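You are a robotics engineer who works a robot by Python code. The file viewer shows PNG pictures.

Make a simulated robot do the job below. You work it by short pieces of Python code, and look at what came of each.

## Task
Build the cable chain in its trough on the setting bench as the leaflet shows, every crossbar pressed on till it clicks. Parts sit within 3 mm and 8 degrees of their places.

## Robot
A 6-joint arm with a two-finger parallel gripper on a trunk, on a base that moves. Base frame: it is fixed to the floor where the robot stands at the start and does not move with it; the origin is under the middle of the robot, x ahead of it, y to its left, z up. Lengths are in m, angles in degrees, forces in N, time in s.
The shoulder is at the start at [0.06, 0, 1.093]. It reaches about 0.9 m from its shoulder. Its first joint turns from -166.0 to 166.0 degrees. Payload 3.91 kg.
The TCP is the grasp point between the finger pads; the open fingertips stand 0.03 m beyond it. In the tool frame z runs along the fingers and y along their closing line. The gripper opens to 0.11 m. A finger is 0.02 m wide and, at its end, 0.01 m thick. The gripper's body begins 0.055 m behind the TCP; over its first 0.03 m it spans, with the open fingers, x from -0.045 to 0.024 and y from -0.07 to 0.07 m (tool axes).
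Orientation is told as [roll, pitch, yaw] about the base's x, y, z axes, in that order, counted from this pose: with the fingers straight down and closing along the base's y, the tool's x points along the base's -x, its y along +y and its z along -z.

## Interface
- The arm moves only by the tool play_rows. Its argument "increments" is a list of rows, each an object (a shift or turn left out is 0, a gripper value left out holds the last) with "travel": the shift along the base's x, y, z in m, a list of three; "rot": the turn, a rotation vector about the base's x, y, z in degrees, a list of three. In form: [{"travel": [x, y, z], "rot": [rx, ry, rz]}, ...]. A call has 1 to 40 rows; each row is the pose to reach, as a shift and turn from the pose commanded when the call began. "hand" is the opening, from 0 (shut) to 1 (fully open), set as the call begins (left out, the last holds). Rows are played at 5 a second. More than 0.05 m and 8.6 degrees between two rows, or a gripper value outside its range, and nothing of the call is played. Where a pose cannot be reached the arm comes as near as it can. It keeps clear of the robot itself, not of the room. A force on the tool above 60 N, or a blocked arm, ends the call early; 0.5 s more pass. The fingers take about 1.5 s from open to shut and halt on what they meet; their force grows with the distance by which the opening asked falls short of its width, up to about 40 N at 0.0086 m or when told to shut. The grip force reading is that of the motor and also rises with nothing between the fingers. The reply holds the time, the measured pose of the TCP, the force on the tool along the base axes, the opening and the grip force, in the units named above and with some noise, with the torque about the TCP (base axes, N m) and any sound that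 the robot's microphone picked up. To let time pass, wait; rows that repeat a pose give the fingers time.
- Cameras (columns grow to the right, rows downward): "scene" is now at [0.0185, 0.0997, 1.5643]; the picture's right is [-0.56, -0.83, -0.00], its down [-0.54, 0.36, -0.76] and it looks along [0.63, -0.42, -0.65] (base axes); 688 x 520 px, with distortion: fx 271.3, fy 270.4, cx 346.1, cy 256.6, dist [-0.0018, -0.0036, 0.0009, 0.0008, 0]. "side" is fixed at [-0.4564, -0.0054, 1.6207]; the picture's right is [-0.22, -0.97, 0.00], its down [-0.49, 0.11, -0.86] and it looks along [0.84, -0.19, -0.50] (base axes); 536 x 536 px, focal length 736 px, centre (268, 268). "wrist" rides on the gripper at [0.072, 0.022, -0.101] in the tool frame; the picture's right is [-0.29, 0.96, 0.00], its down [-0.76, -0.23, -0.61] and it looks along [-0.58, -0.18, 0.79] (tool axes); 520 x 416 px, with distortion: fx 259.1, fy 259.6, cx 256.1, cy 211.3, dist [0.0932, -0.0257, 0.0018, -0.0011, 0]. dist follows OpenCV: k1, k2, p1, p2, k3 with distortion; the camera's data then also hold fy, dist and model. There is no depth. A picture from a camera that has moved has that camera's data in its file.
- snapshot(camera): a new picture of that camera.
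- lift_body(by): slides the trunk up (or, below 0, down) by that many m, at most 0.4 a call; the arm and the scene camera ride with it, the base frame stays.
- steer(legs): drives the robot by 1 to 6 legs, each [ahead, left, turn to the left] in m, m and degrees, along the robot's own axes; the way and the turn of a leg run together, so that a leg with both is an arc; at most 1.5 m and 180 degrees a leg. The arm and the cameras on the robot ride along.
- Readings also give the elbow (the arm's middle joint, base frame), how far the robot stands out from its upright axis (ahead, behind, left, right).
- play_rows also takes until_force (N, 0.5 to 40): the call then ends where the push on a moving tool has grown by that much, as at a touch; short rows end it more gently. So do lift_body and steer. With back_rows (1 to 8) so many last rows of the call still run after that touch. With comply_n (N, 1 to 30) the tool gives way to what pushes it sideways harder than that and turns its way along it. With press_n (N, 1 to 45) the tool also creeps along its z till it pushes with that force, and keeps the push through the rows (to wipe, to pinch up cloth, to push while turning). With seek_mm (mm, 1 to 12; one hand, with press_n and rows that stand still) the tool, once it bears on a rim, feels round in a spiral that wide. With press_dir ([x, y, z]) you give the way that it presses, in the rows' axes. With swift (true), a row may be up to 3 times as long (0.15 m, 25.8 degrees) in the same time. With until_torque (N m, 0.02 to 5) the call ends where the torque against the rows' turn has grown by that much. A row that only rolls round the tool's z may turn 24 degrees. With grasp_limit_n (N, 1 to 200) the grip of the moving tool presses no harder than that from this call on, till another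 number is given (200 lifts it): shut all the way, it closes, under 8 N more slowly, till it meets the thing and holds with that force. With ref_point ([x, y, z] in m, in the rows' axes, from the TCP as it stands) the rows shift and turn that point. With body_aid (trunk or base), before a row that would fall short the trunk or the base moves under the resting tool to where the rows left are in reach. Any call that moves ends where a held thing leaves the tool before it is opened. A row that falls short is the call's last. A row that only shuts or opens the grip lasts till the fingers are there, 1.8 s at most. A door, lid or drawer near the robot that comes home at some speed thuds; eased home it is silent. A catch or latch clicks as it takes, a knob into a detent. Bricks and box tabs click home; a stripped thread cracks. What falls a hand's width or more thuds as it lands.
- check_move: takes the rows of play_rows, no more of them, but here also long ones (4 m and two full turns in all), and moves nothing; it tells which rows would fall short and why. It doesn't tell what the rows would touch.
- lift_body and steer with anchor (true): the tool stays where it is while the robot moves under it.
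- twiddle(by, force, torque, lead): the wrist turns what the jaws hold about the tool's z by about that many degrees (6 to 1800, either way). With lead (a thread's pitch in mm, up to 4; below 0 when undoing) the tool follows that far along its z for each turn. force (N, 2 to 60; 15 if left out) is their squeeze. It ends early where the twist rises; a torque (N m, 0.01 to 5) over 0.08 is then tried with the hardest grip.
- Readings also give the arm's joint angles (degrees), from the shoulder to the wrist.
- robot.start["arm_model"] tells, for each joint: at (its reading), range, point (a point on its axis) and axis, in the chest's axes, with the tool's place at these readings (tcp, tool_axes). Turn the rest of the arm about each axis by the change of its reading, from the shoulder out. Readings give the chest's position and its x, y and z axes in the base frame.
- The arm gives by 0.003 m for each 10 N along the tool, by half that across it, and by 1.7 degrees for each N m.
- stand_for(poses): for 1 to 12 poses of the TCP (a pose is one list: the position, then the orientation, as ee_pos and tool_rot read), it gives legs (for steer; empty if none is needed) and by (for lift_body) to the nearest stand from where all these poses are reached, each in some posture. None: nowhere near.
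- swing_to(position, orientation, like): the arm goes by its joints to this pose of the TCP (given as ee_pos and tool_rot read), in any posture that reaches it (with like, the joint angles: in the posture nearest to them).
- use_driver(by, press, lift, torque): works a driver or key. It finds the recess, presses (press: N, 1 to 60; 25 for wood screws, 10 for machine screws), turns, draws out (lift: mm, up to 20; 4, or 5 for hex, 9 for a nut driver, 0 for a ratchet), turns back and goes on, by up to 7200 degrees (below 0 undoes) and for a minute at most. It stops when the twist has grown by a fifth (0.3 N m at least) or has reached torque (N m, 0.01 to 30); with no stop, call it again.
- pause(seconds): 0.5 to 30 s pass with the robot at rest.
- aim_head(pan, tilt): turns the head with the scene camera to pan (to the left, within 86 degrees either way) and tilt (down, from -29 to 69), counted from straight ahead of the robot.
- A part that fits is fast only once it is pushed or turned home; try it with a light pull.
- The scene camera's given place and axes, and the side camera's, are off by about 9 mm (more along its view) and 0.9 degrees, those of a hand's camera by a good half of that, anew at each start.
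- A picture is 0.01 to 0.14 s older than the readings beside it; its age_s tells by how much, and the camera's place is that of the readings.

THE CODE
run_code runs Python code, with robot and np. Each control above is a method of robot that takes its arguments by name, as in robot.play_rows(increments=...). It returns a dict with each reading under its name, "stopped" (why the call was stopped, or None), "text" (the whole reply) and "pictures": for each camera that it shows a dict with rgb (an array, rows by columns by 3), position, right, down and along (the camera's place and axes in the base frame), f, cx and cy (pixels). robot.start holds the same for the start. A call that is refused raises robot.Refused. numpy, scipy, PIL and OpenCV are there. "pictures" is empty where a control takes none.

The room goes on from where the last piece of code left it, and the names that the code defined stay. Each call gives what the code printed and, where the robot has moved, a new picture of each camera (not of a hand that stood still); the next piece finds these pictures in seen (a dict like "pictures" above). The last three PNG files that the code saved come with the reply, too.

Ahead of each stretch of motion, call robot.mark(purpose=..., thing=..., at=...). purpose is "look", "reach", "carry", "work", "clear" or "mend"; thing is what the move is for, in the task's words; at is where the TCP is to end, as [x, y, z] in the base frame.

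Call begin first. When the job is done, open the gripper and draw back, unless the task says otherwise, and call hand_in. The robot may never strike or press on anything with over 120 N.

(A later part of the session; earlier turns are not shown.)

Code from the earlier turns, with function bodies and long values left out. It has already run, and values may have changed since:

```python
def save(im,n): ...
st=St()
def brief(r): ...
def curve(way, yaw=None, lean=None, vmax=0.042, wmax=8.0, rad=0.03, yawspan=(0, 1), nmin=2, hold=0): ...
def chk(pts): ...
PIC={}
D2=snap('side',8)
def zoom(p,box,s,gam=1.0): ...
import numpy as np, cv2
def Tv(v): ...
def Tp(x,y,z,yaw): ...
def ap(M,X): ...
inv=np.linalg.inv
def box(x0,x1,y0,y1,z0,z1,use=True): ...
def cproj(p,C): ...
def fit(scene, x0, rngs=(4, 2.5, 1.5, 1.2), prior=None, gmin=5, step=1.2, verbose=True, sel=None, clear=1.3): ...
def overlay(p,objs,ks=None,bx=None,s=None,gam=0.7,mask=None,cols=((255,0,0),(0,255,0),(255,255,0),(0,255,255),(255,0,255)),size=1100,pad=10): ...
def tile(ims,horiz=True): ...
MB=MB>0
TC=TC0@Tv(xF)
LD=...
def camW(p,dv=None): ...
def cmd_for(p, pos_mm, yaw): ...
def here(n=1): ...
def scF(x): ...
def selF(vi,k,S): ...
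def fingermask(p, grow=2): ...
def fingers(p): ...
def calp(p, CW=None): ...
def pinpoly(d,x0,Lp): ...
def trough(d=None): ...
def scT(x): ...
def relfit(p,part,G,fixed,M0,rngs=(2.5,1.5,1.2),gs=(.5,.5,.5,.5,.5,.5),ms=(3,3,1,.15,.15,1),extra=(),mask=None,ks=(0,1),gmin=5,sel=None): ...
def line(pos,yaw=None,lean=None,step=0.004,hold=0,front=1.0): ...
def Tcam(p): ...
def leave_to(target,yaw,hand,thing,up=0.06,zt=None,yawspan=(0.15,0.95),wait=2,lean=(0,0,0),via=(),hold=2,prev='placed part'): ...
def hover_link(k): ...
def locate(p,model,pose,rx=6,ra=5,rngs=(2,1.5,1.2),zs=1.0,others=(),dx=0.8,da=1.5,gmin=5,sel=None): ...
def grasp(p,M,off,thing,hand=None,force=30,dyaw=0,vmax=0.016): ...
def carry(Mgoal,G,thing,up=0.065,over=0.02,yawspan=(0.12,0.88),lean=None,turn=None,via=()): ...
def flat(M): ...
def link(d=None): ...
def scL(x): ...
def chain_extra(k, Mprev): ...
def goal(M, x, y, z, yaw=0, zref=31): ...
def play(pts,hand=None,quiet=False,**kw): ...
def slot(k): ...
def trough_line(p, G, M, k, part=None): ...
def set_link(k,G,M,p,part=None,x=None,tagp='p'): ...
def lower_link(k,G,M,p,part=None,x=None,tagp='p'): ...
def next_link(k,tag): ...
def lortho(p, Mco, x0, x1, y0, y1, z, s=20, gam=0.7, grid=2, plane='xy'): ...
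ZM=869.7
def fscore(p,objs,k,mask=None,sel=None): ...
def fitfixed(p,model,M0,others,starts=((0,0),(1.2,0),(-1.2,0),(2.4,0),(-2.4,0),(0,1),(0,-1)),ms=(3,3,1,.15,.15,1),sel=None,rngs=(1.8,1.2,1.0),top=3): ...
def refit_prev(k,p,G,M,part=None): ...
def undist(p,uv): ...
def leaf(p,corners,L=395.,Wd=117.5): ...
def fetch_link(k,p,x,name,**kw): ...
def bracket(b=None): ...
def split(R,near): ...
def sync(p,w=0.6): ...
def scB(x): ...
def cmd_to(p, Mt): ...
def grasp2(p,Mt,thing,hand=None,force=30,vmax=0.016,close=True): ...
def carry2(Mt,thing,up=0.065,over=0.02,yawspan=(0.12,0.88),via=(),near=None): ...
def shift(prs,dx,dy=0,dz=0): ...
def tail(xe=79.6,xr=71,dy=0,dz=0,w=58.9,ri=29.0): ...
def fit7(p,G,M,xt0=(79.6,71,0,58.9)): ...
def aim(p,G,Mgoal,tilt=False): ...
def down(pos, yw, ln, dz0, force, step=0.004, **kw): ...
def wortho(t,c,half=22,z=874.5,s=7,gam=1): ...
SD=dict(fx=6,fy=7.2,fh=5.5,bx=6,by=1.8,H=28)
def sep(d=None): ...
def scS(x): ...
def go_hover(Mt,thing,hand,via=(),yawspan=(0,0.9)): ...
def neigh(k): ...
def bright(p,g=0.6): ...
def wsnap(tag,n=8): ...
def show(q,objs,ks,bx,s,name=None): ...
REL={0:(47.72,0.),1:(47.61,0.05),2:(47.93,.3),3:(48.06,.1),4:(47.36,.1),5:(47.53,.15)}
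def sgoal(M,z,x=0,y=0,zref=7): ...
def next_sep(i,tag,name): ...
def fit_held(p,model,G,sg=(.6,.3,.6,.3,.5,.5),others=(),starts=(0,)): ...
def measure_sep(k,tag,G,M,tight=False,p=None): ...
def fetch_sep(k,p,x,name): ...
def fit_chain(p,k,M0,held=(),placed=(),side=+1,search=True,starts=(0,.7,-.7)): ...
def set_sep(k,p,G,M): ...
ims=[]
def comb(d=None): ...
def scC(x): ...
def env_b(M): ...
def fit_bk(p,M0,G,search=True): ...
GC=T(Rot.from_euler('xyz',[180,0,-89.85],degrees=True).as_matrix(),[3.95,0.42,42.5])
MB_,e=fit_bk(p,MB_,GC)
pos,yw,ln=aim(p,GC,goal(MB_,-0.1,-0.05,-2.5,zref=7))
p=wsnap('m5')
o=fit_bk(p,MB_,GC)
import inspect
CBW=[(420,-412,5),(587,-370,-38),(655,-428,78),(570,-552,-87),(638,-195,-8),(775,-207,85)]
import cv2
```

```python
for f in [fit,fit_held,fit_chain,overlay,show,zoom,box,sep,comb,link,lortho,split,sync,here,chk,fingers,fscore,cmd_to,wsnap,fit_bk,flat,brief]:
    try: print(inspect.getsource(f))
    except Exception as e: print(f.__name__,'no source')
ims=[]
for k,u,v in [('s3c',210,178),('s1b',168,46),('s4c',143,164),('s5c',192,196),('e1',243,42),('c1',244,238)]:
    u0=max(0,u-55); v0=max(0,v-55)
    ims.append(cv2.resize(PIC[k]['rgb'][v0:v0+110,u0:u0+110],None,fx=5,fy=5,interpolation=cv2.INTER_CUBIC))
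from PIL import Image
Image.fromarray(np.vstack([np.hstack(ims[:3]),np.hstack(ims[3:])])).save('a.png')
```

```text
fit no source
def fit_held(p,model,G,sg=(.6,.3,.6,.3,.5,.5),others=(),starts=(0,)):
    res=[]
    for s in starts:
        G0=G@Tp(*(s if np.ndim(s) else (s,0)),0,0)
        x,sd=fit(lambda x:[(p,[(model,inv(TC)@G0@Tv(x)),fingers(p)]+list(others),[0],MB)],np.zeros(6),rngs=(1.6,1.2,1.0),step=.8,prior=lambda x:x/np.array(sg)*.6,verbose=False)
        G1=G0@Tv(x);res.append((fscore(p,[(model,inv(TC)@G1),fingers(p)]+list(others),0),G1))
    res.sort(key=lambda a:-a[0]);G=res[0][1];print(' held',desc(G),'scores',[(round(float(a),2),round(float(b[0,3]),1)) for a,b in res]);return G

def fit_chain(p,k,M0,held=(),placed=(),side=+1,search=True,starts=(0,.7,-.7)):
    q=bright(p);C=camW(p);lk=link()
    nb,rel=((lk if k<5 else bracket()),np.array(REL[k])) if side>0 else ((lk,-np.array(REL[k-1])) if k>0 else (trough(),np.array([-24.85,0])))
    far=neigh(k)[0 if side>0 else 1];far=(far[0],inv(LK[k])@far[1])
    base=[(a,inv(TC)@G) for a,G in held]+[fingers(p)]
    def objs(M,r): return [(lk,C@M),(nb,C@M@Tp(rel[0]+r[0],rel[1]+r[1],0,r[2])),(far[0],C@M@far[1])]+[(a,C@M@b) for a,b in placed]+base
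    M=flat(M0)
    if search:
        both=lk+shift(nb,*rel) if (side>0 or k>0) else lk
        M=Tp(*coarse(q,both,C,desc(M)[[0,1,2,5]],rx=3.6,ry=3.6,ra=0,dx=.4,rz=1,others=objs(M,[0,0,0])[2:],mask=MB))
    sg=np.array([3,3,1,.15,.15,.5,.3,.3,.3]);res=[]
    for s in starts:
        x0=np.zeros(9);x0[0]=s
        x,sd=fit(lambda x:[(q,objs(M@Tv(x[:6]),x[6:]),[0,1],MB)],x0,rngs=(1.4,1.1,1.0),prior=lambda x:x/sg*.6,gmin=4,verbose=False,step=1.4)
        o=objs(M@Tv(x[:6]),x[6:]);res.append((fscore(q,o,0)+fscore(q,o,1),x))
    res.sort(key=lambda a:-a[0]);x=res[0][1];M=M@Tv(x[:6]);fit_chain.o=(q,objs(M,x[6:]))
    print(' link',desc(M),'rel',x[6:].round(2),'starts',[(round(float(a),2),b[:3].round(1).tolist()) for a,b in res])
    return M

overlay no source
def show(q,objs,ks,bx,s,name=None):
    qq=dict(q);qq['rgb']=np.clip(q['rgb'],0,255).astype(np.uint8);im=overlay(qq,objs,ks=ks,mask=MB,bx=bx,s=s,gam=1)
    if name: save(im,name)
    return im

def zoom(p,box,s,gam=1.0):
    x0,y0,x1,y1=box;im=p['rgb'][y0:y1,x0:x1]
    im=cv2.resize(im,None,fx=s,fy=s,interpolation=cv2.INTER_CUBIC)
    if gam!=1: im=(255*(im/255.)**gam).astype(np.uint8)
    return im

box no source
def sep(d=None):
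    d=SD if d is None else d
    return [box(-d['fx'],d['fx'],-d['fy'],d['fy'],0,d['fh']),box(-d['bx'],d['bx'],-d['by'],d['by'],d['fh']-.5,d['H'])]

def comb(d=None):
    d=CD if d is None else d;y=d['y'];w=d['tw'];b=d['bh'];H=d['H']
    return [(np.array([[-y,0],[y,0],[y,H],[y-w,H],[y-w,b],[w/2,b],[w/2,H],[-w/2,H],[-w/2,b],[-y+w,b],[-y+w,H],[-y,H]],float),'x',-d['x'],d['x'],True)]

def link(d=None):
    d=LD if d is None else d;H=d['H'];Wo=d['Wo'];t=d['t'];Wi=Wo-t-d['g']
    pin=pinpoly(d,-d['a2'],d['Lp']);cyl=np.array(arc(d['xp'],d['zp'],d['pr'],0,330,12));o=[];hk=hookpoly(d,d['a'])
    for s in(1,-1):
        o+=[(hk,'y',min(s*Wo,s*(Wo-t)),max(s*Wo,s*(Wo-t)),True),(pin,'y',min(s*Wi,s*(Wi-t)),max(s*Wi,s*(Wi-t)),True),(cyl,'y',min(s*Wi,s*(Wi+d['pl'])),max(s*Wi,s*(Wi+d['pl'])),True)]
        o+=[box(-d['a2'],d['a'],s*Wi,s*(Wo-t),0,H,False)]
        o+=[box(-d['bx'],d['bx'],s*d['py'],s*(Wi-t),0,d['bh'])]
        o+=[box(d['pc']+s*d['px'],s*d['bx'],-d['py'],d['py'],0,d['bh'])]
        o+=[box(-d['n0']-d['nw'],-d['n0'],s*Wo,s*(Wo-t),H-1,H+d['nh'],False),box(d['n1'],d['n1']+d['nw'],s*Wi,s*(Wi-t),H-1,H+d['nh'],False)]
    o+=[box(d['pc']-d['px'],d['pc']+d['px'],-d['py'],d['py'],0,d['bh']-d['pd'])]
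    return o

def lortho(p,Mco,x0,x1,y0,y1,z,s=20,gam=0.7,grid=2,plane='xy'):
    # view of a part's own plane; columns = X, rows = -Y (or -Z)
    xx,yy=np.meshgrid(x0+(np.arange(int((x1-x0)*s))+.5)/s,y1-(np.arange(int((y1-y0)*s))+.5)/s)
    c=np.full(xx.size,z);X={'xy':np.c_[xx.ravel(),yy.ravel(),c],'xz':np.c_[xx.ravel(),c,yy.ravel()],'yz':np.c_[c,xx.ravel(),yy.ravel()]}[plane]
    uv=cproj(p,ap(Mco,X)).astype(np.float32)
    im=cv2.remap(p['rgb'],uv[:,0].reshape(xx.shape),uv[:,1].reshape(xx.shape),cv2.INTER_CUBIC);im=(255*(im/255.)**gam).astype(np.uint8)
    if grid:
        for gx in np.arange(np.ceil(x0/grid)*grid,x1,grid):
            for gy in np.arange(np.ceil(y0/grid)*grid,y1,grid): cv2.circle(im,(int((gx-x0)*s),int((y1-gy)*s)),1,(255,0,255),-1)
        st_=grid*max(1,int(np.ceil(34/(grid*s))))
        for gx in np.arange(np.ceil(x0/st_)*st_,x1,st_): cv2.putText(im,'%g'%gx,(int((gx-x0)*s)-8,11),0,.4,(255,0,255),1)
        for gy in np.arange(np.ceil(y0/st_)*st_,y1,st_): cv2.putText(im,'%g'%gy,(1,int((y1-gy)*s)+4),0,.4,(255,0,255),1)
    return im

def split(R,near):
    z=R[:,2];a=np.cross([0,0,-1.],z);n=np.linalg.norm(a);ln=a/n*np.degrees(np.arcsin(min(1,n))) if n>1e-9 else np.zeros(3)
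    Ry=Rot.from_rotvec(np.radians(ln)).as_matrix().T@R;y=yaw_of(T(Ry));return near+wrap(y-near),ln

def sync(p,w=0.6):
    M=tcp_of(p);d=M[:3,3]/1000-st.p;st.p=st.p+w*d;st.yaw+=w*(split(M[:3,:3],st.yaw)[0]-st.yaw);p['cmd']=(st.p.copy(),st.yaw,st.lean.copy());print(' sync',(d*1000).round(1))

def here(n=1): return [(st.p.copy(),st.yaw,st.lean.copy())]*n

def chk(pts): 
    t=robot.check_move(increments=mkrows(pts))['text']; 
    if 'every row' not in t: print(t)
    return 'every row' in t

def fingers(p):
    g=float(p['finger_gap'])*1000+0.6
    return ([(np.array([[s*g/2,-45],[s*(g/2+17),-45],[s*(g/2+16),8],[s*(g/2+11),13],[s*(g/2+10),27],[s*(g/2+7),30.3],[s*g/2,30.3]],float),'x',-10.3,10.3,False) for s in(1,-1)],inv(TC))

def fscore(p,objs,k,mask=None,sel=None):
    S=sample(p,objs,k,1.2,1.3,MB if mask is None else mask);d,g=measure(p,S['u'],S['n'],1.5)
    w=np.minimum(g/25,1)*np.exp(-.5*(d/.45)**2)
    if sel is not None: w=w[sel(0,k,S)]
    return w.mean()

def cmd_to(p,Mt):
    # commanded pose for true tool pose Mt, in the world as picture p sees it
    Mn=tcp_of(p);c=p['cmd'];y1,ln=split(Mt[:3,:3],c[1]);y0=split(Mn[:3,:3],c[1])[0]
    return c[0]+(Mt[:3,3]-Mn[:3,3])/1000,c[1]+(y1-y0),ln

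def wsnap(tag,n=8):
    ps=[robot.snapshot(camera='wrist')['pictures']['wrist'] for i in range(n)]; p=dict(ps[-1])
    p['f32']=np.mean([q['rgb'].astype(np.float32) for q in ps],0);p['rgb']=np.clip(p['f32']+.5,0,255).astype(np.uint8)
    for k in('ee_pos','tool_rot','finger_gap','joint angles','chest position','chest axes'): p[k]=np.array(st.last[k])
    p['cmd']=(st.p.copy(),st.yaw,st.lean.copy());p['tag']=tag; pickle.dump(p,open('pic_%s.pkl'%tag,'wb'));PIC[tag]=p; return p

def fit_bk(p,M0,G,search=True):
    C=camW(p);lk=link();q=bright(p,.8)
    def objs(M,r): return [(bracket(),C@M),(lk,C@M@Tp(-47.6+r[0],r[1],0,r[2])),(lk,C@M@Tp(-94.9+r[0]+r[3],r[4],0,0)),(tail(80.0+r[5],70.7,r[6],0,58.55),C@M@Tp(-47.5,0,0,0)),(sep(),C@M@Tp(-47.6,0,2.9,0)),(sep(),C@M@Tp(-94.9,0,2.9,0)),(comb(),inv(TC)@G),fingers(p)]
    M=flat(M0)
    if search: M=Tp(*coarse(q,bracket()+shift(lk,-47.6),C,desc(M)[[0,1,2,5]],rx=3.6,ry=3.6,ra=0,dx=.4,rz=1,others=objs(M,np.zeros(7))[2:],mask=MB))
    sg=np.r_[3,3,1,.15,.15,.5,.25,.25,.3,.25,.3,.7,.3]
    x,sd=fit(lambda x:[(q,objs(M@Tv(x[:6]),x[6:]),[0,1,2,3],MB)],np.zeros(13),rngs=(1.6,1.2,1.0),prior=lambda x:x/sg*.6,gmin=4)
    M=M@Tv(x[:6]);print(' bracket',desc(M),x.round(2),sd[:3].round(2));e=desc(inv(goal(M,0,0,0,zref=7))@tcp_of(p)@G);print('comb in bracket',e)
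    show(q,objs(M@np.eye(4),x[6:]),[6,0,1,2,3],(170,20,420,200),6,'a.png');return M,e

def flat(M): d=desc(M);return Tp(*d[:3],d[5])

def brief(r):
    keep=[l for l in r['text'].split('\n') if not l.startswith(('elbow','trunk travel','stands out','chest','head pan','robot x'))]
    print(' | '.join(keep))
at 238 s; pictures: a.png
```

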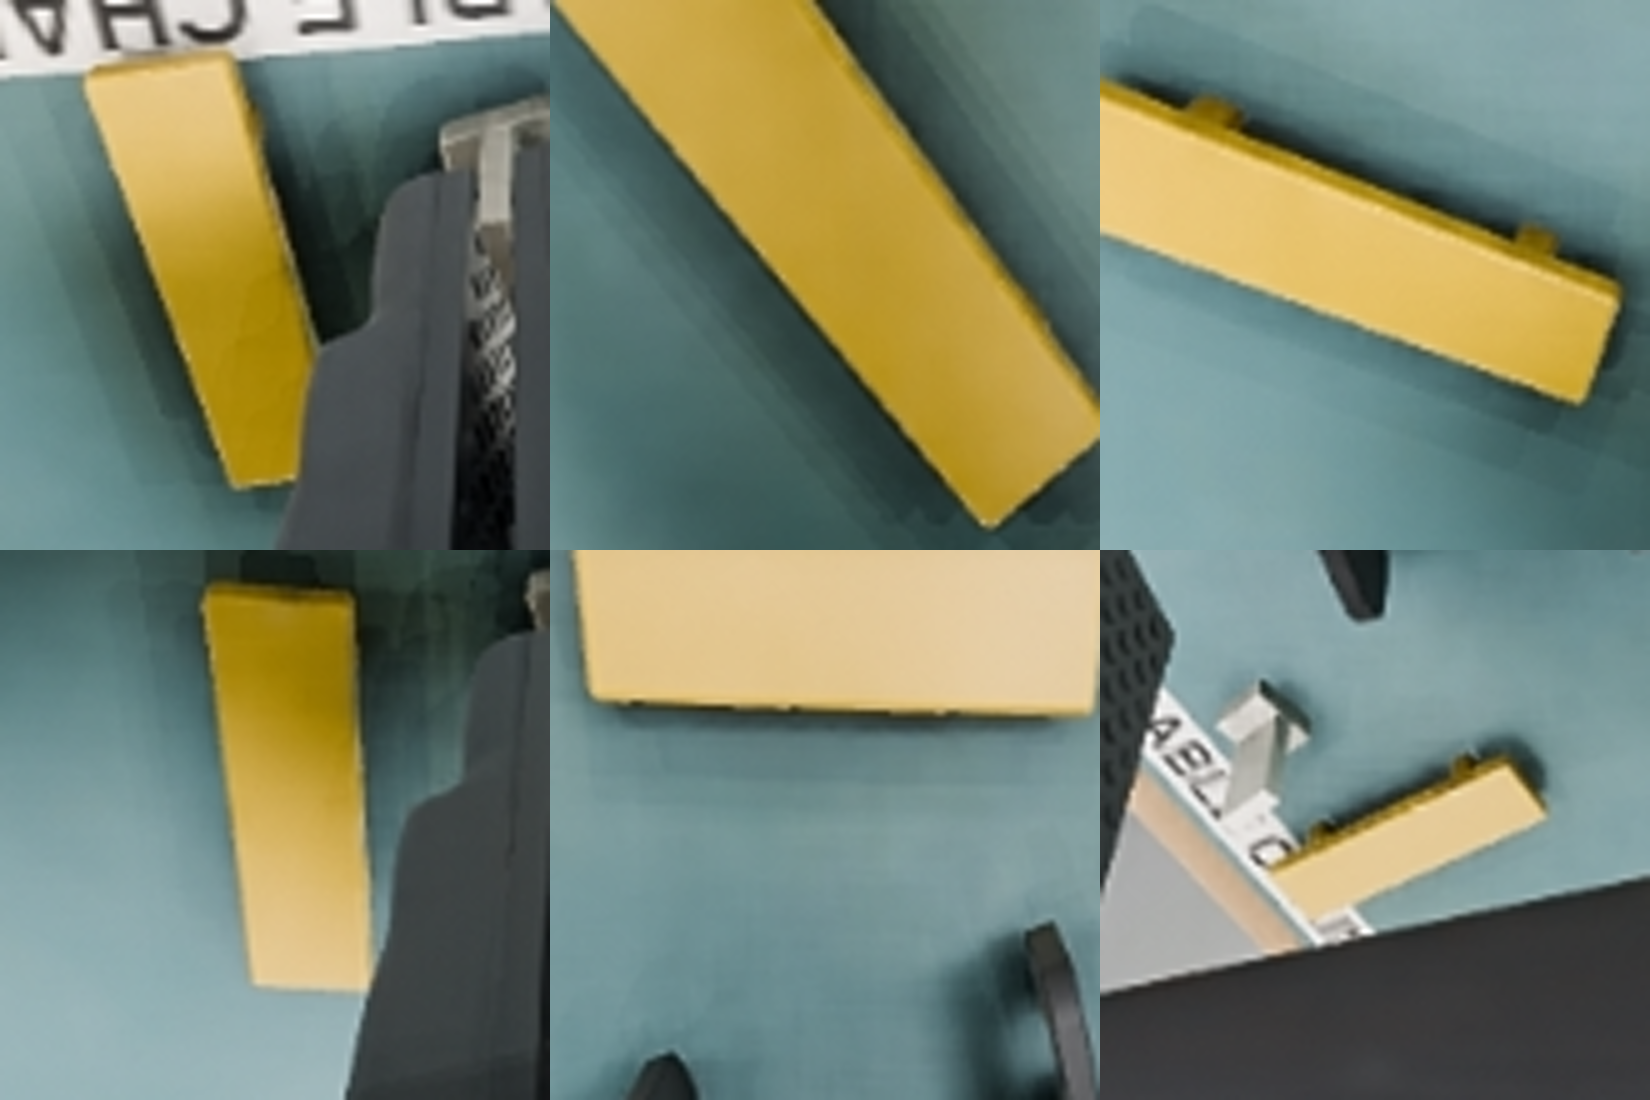

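```python
def zc(k,u,v,h=55,s=5):
    q=PIC[k]['rgb'];u0=int(np.clip(u-h,0,q.shape[1]-2*h)); v0=int(np.clip(v-h,0,q.shape[0]-2*h))
    im=cv2.resize(q[v0:v0+2*h,u0:u0+2*h],None,fx=s,fy=s,interpolation=cv2.INTER_CUBIC)
    cv2.putText(im,'%s %d %d'%(k,u0,v0),(3,15),0,.5,(255,0,255),1);return im
ims=[zc('s4c',135,160,68,6),zc('s4a',155,135,68,6)]
ims2=[zc('s2a',194,264,34,8),zc('d1',350,243,34,8),zc('c1',244,238,34,8)]
Image.fromarray(np.vstack([np.hstack(ims),np.hstack(ims2)])).save('a.png')
print(D2['rgb'].shape if isinstance(D2,dict) else D2.shape)
q=D2['rgb'] if isinstance(D2,dict) else D2
Image.fromarray(cv2.resize(q[230:420,180:536],None,fx=4.5,fy=4.5,interpolation=cv2.INTER_CUBIC)).save('b.png')
print(LD,SD)
```

```text
(536, 536, 3)
{'H': np.float64(31.24740651163473), 'Wo': np.float64(27.9618889668611), 't': np.float64(3.64899151738661), 'g': np.float64(0.7705949887872017), 'Lh': np.float64(38.511008103472484), 'Lp': np.float64(36.027718329515025), 'a': np.float64(7.625795866485314), 'a2': np.float64(9.276925883661706), 'hp': np.float64(24.785931857264966), 'sw': np.float64(4.55370864856927), 'zc': np.float64(15.909199657769067), 'rh': np.float64(5.870372719025074), 'rp': np.float64(10.264796982975943), 'bx': np.float64(9.29866188284575), 'bh': np.float64(7.406242442106411), 'px': np.float64(6.530980781358308), 'py': 7.5, 'pd': 4.5, 'pr': 3.85, 'nub': 1.5, 'rb': np.float64(4.696686127268534), 'ch': np.float64(2.1260607521683483), 'xp': 22.65, 'zp': 15.6, 'pl': np.float64(4.226284597206657), 'nw': 2.6, 'nh': 2.0, 'n0': 9.0, 'n1': 9.0, 'pc': 0.0} {'fx': np.float64(5.848844828660307), 'fy': np.float64(6.843373292499261), 'fh': np.float64(4.880401941256098), 'bx': np.float64(5.778632144889049), 'by': np.float64(1.8148103257599257), 'H': np.float64(26.70408516708911)}
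at 238 s; pictures: a.png, b.png
```

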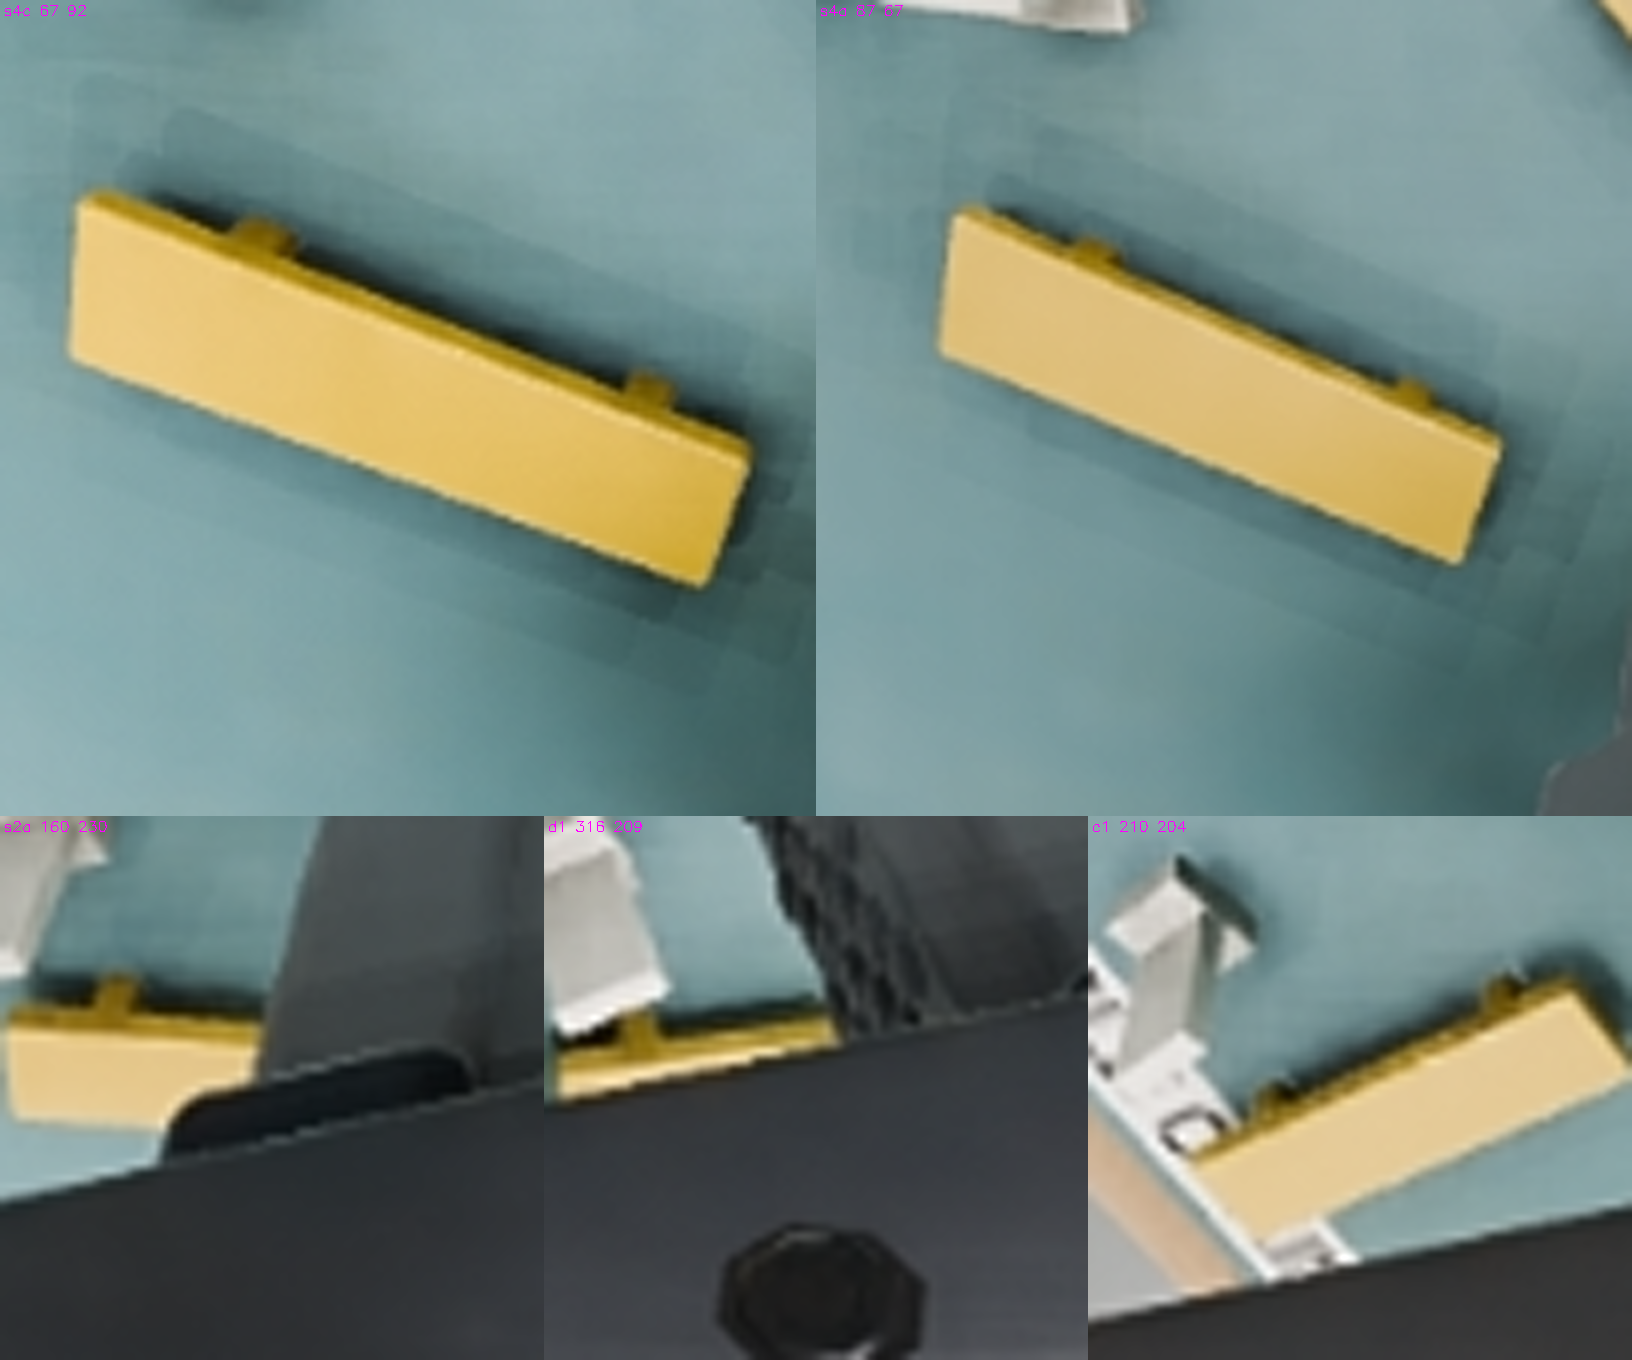

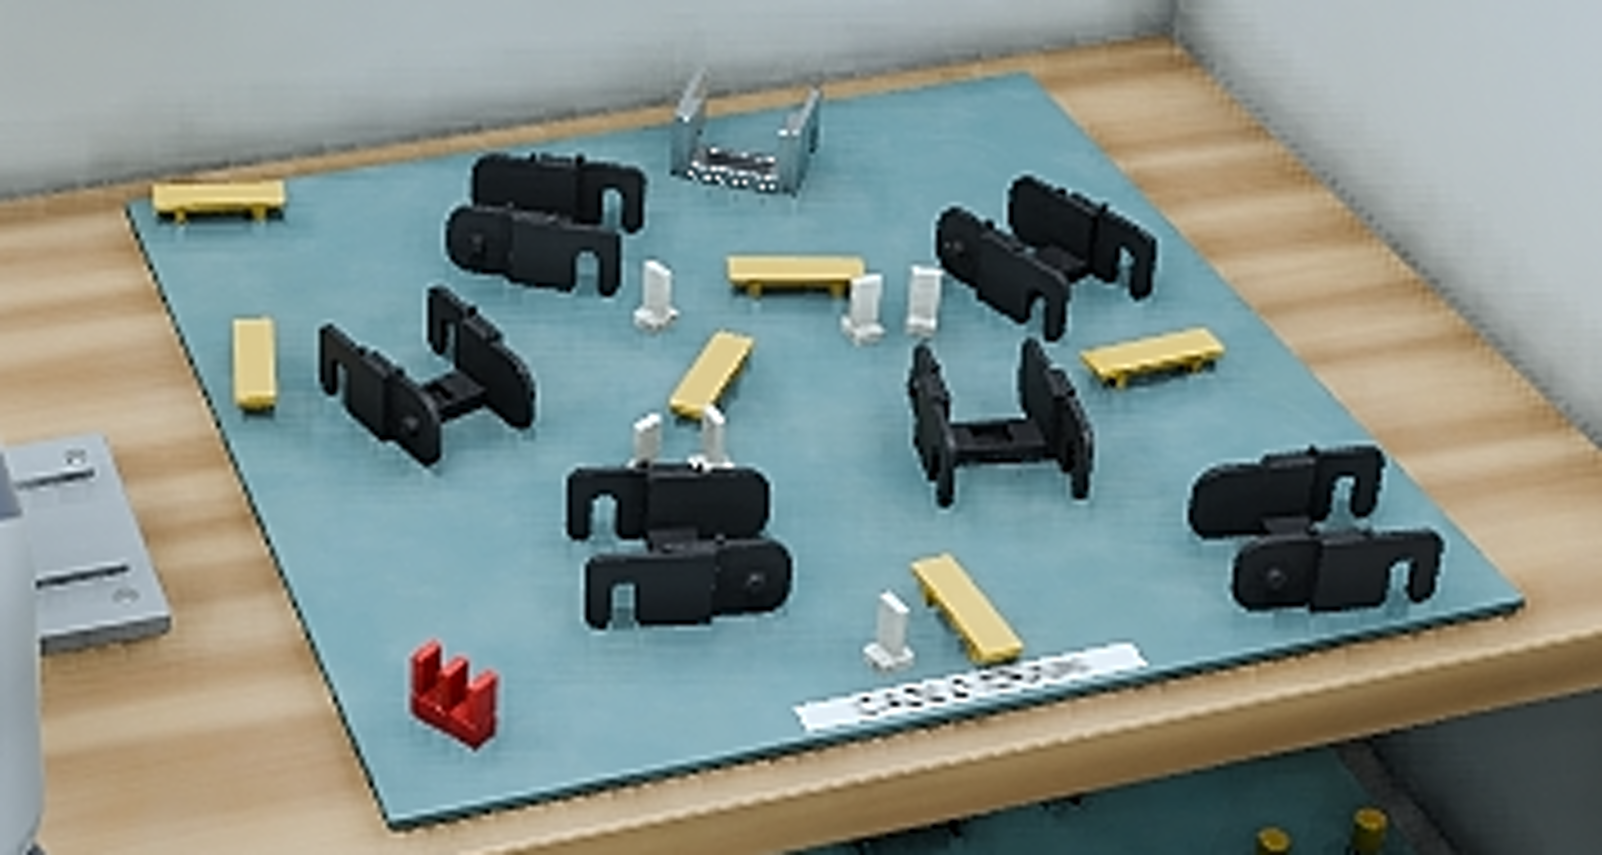

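```python
BD=dict(L=28.,w=8.,t=4.,lh=6.,y0=16.,y1=19.3,lw=7.)
def bar(d=None):
    d=BD if d is None else d
    # origin: underside of the plate; long axis Y
    return [box(-d['w'],d['w'],-d['L'],d['L'],0,d['t'])]+[box(-d['lw'],d['lw'],s*d['y0'],s*d['y1'],-d['lh'],.5) for s in(1,-1)]
V=[('s4c',2),('s4a',2),('s5c',2),('s5a',2),('s2a',2),('s3c',0),('s3a',0),('c1',0),('s1b',1),('s1a',1),('c1',1),('b1',1),('c0',1),('c0',2),('e1',3)]
X0=[]
ims=[]
for k,i in V:
    q=PIC[k];x,y,h=CBW[i]
    print(k,i,end=' ')
    x0=locate(q,bar(),np.array([x,y,ZM+6,h+90.]),rx=12,ra=12,dx=1.,da=2,zs=.3)
    X0.append(x0)
    C=camW(q);uv=cproj(q,ap(C,np.array([x0[:3]])))[0];u0=int(np.clip(uv[0]-60,0,400));v0=int(np.clip(uv[1]-60,0,296))
    ims.append(show(q,locate.sc[1],[0],(u0,v0,u0+120,v0+120),3))
print([a.shape for a in ims][:2])
Image.fromarray(np.vstack([np.hstack(ims[j*5:j*5+5]) for j in range(3)])).save('a.png')
```

```text
s4c 2 fit: v0k0 n334 0.43
 located [ 652.67 -429.98  875.13  166.39] sd [0.13 0.16 0.26 0.12] off guess [-2.3 -2.  -0.6 -1.6] score 14.2
s4a 2 fit: v0k0 n271 0.36
 located [ 652.18 -429.77  875.42  166.46] sd [0.12 0.15 0.28 0.14] off guess [-2.8 -1.8 -0.3 -1.5] score 14.7
s5c 2 fit: v0k0 n129 0.21
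 located [ 651.37 -430.88  875.7   166.7 ] sd [0.11 0.13 0.25 0.18] off guess [-3.6 -2.9 -0.  -1.3] score 14.4
s5a 2 fit: v0k0 n101 0.26
 located [ 652.53 -429.7   875.65  166.76] sd [0.11 0.13 0.29 0.22] off guess [-2.5 -1.7 -0.  -1.2] score 14.5
s2a 2 fit: v0k0 n74 0.29
 located [ 650.28 -428.74  875.67  166.91] sd [0.48 0.28 0.3  1.18] off guess [-4.7 -0.7 -0.  -1.1] score 14.1
s3c 0 fit: v0k0 n196 0.61
 located [ 421.36 -417.79  875.73   96.49] sd [0.14 0.11 0.28 0.16] off guess [ 1.4 -5.8  0.   1.5] score 14.3
s3a 0 fit: v0k0 n120 0.30
 located [ 422.53 -417.69  875.67   96.52] sd [0.12 0.1  0.3  0.2 ] off guess [ 2.5 -5.7 -0.   1.5] score 14.3
c1 0 fit: v0k0 n161 0.27
 located [ 422.07 -416.54  875.71   96.62] sd [0.22 0.26 0.29 0.31] off guess [ 2.1 -4.5  0.   1.6] score 13.6
s1b 1 fit: v0k0 n301 0.61
 located [ 586.44 -371.69  875.18   51.45] sd [0.06 0.1  0.29 0.13] off guess [-0.6 -1.7 -0.5 -0.6] score 14.6
s1a 1 fit: v0k0 n239 0.54
 located [ 585.6  -372.97  875.72   52.09] sd [0.07 0.09 0.29 0.14] off guess [-1.4 -3.   0.   0.1] score 14.5
c1 1 fit: v0k0 n129 0.17
 located [ 587.   -371.58  875.78   52.3 ] sd [0.12 0.17 0.25 0.19] off guess [-0.  -1.6  0.1  0.3] score 14.7
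b1 1 fit: v0k0 n179 0.22
 located [ 587.08 -371.86  875.54   52.17] sd [0.13 0.22 0.3  0.29] off guess [ 0.1 -1.9 -0.2  0.2] score 14.0
c0 1 fit: v0k0 n87 0.32
 located [ 585.93 -371.72  875.73   52.25] sd [0.14 0.17 0.29 0.3 ] off guess [-1.1 -1.7  0.   0.3] score 14.9
c0 2 fit: v0k0 n179 0.34
 located [ 651.9  -429.4   875.66  166.58] sd [0.17 0.21 0.29 0.25] off guess [-3.1 -1.4 -0.  -1.4] score 14.6
e1 3 fit: v0k0 n130 0.21
 located [ 561.98 -551.36  875.5     6.21] sd [0.04 0.06 0.23 0.13] off guess [-8.   0.6 -0.2  3.2] score 10.5
[(360, 360, 3), (360, 360, 3)]
at 238 s; pictures: a.png
```

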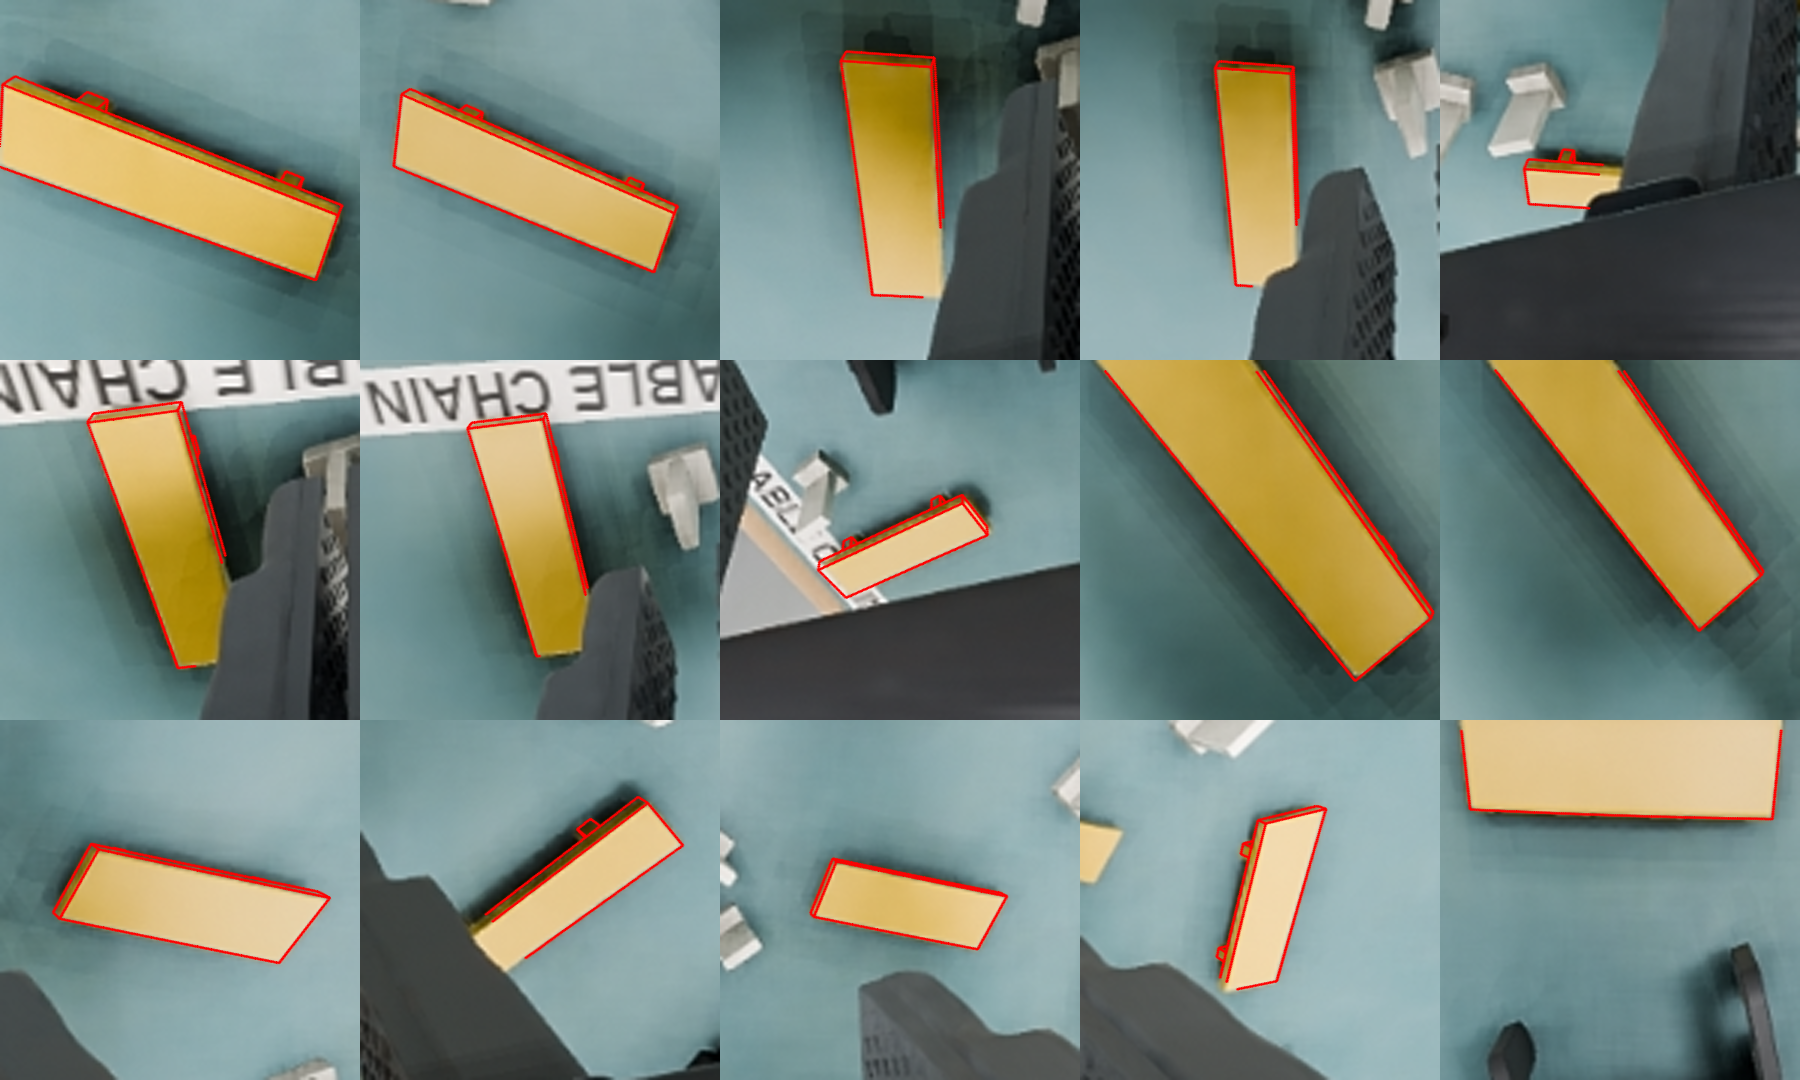

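```python
keys=['L','w','t','lh','y0','y1','lw']
use=[0,1,2,3,4,5,6,7,8,10,11,12,13]
d0=np.array([BD[k] for k in keys])
def scn(x):
    d=dict(zip(keys,d0+x[:7]));m=bar(d);o=[]
    for j,u in enumerate(use):
        q=PIC[V[u][0]];e=x[7+4*j:11+4*j];b=X0[u]
        o.append((q,[(m,camW(q)@Tp(b[0]+e[0],b[1]+e[1],ZM+d['lh']+e[2],b[3]+e[3])),fingers(q)],[0],MB))
    return o
def pri(x):
    r=list(x[:7]/np.array([3,3,3,3,3,3,3])*.6)
    E=x[7:].reshape(-1,4);r+=list(E[:,2]/.6*.6*2)
    for i in (0,1,2):
        js=[j for j,u in enumerate(use) if V[u][1]==i];P=np.array([X0[use[j]][:2]+E[j,:2] for j in js]);r+=list(((P-P.mean(0))/.7*.6*2).ravel())
    return np.array(r)
x,sd=fit(scn,np.zeros(7+4*len(use)),rngs=(1.6,1.2,1.0),prior=pri,gmin=5,step=.8)
print(dict(zip(keys,(d0+x[:7]).round(2))),sd[:7].round(2));print(x[7:].reshape(-1,4).round(2))
S=scn(x)
ims=[show(S[0][0],S[0][1],[0],(70,110,200,200),12),]
save(ims[0],'a.png')
save(tile([show(S[4][0],S[4][1],[0],(155,240,205,285),14),show(S[10][0],S[10][1],[0],(400,120,450,165),14)]),'b.png')
```

```text
fit: v0k0 n500 0.20 v1k0 n410 0.13 v2k0 n192 0.16 v3k0 n147 0.20 v4k0 n110 0.27 v5k0 n298 0.25 v6k0 n160 0.25 v7k0 n239 0.25 v8k0 n450 0.23 v9k0 n190 0.14 v10k0 n264 0.18 v11k0 n107 0.14 v12k0 n265 0.21
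{'L': np.float64(28.24), 'w': np.float64(7.86), 't': np.float64(3.52), 'lh': np.float64(5.59), 'y0': np.float64(16.47), 'y1': np.float64(19.11), 'lw': np.float64(7.35)} [0.04 0.02 0.05 0.19 0.18 0.13 0.14]
[[ 0.09  0.1   0.07 -0.09]
 [ 0.2  -0.12 -0.19 -0.08]
 [ 0.59  0.51 -0.17  0.  ]
 [ 0.36  0.27  0.15  0.01]
 [ 1.67 -0.78 -0.41 -1.25]
 [ 0.61 -0.45  0.    0.14]
 [ 0.4  -0.29  0.18 -0.07]
 [-0.26 -0.69 -0.07  0.02]
 [ 0.25  0.   -0.07  0.64]
 [ 0.15 -0.57  0.21  0.  ]
 [-0.31 -0.14  0.12 -0.01]
 [ 0.14 -0.5  -0.06 -0.02]
 [ 0.26 -0.52  0.   -0.14]]
at 238 s; pictures: a.png, b.png
```

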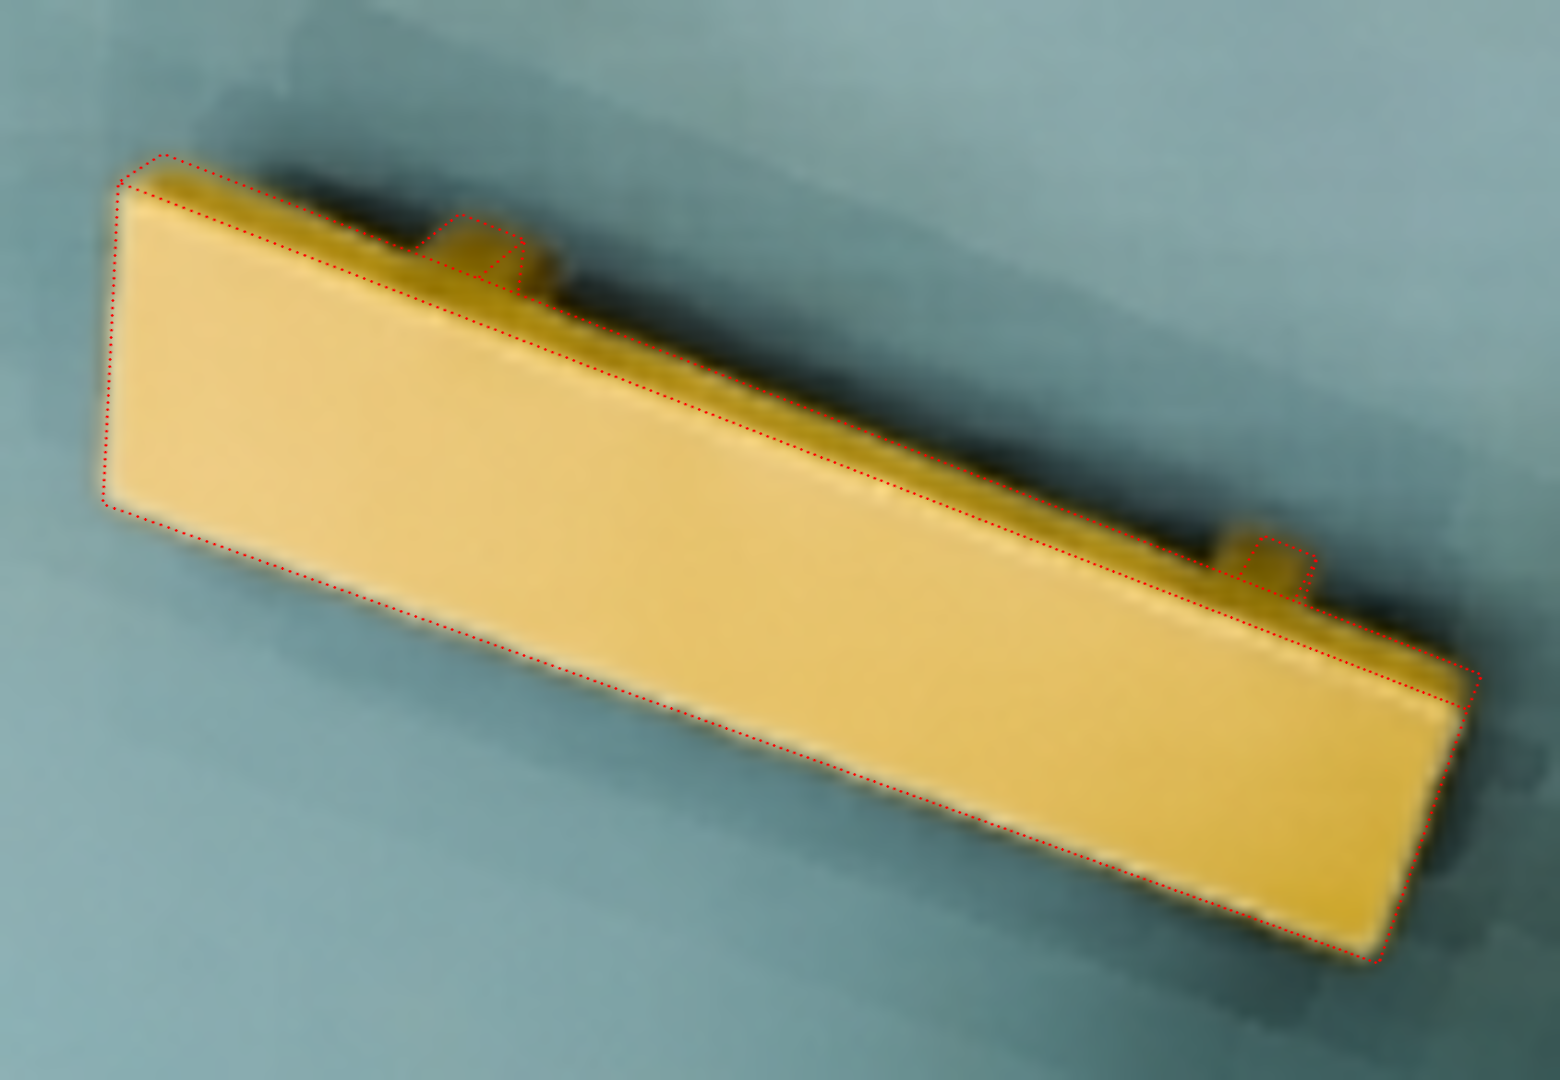

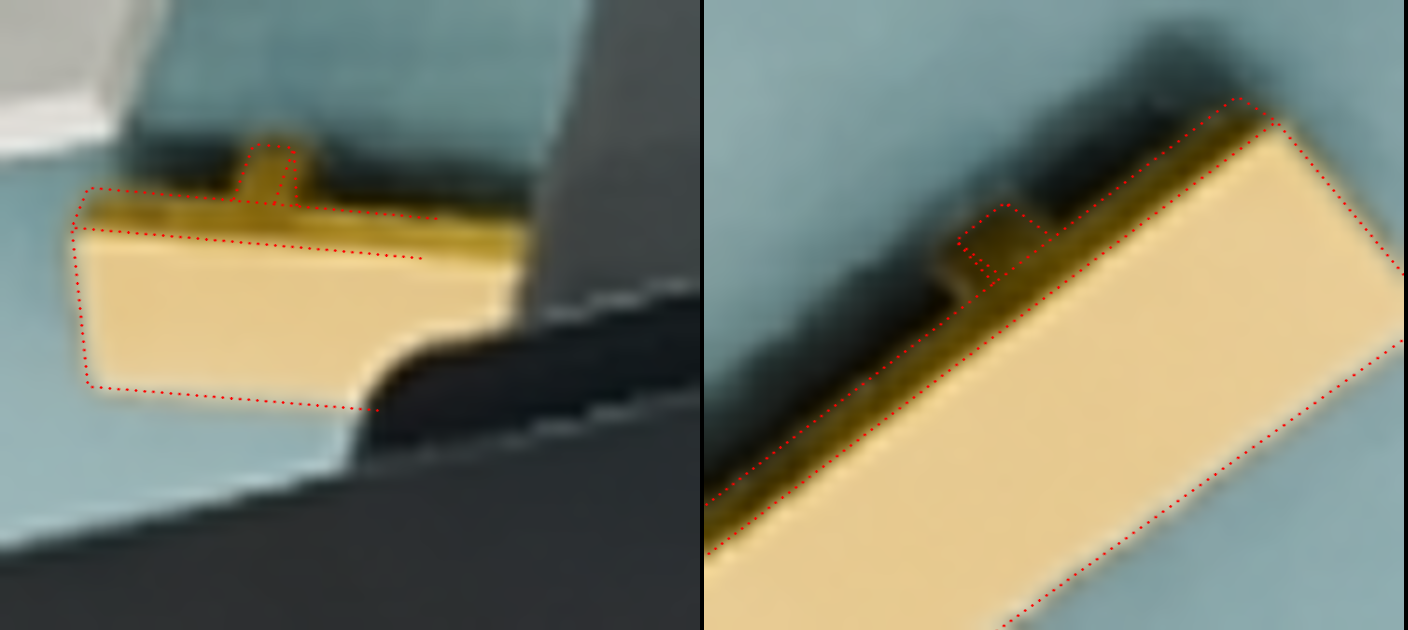

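```python
BD=dict(L=28.2,w=7.87,t=3.55,lh=5.7,y0=15.4,y1=19.1,lw=7.7)
CBP={i:np.mean([np.r_[X0[u][:2]+x[7+4*j:9+4*j],X0[u][3]+x[10+4*j]] for j,u in enumerate(use) if V[u][1]==i],0) for i in range(3)}
CBP[3]=X0[14][[0,1,3]];print(CBP)
def linkn(d=None):
    o=link(d);return [(a[0],a[1],a[2],a[3],True) if j%8 in(6,7) and j<16 else a for j,a in enumerate(o)]
print([ (a[1],round(a[2],1),round(a[3],1),a[4]) for a in link()])
p=PIC['m5'];q=bright(p,.6);C=camW(p);Mb=o[0]
def nobj(x):
    d=dict(LD);d['n0']+=x[0];d['n1']+=x[1];d['nw']+=x[2];d['nh']+=x[3];m=linkn(d)
    M=Mb@Tp(-47.6,0,0,0)@Tv(x[4:10])
    return [(m,C@M),(m,C@M@Tp(-47.3+x[10],x[11],0,x[12])),(bracket(),C@M@Tp(47.6,0,0,0)),(sep(),C@M@Tp(0,0,2.9,0)),(sep(),C@M@Tp(-47.3,0,2.9,0)),(comb(),inv(TC)@GC),fingers(p)]
sg=np.r_[1,1,1,1,1,1,1,.15,.15,.5,.4,.3,.3]
xx,sd=fit(lambda x:[(q,nobj(x),[0,1],MB)],np.zeros(13),rngs=(1.6,1.2,1.0),prior=lambda x:x/sg*.6,gmin=4,step=.6)
print(xx.round(2),sd.round(2))
show(q,nobj(xx),[0,1],(300,30,500,215),7,'a.png')
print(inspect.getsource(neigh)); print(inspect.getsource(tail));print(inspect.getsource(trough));print(REL)
```

```text
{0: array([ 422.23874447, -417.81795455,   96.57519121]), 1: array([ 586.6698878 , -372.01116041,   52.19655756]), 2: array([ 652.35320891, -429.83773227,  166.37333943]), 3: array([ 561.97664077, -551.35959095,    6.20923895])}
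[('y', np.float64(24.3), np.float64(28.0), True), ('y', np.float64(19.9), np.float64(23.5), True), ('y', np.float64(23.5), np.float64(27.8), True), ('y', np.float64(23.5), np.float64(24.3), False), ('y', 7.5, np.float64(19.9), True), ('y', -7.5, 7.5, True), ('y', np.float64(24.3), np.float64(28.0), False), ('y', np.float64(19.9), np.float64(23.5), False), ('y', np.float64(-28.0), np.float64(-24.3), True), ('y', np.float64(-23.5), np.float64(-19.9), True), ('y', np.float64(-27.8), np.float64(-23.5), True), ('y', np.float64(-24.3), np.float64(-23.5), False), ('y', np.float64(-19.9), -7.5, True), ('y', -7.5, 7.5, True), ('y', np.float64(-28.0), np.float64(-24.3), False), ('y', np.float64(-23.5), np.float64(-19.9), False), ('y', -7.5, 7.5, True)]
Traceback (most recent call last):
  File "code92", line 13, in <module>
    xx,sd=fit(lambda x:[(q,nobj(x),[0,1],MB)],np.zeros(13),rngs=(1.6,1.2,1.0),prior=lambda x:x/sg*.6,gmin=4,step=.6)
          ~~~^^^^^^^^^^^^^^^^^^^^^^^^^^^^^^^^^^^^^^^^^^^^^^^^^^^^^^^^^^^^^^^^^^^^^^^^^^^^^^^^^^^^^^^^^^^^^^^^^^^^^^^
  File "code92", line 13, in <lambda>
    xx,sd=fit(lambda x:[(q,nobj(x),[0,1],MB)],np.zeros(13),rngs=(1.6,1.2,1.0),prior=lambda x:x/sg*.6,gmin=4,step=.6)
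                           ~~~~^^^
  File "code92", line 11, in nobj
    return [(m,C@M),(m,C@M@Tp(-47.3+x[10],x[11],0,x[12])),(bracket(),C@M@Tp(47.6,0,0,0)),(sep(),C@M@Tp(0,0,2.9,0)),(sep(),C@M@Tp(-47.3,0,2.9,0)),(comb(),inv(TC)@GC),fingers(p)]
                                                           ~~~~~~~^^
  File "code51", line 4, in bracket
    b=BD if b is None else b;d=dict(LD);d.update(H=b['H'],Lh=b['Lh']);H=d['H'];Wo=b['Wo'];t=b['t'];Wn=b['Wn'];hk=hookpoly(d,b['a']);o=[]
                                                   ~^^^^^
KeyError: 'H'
at 238 s; pictures: none, as the robot has not moved
```

```python
XD=dict(BD)
def bar(d=None):
    d=XD if d is None else d
    return [box(-d['w'],d['w'],-d['L'],d['L'],0,d['t'])]+[box(-d['lw'],d['lw'],s*d['y0'],s*d['y1'],-d['lh'],.5) for s in(1,-1)]
print([len(a[0]) for a in fit_chain.o[1]])
cand=fit_chain.o[1][1][0]
for a in cand: print(a[1],round(float(a[2]),2),round(float(a[3]),2),a[4],np.array(a[0]).min(0).round(2),np.array(a[0]).max(0).round(2))
print(REL)
```

```text
[17, 11, 17, 2, 2]
y 24.31 27.96 True [-38.6   0. ] [ 7.8 31.2]
y 19.89 23.54 True [-9.2  0. ] [ 9.2 31.2]
y 23.54 24.31 False [-9.2  0. ] [ 7.8 31.2]
y 15.4 19.89 True [-9.3  0. ] [9.2 7.6]
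y -15.4 15.4 True [6.45 0.  ] [9.2 7.6]
y -27.96 -24.31 True [-38.6   0. ] [ 7.8 31.2]
y -23.54 -19.89 True [-9.2  0. ] [ 9.2 31.2]
y -24.31 -23.54 False [-9.2  0. ] [ 7.8 31.2]
y -19.89 -15.4 True [-9.3  0. ] [9.2 7.6]
y -15.4 15.4 True [-9.3  0. ] [-6.45  7.6 ]
y -15.4 15.4 True [-6.45  0.  ] [6.45 3.1 ]
{0: (47.72, 0.0), 1: (47.61, 0.05), 2: (47.93, 0.3), 3: (48.06, 0.1), 4: (47.36, 0.1), 5: (47.53, 0.15)}
at 238 s; pictures: none, as the robot has not moved
```

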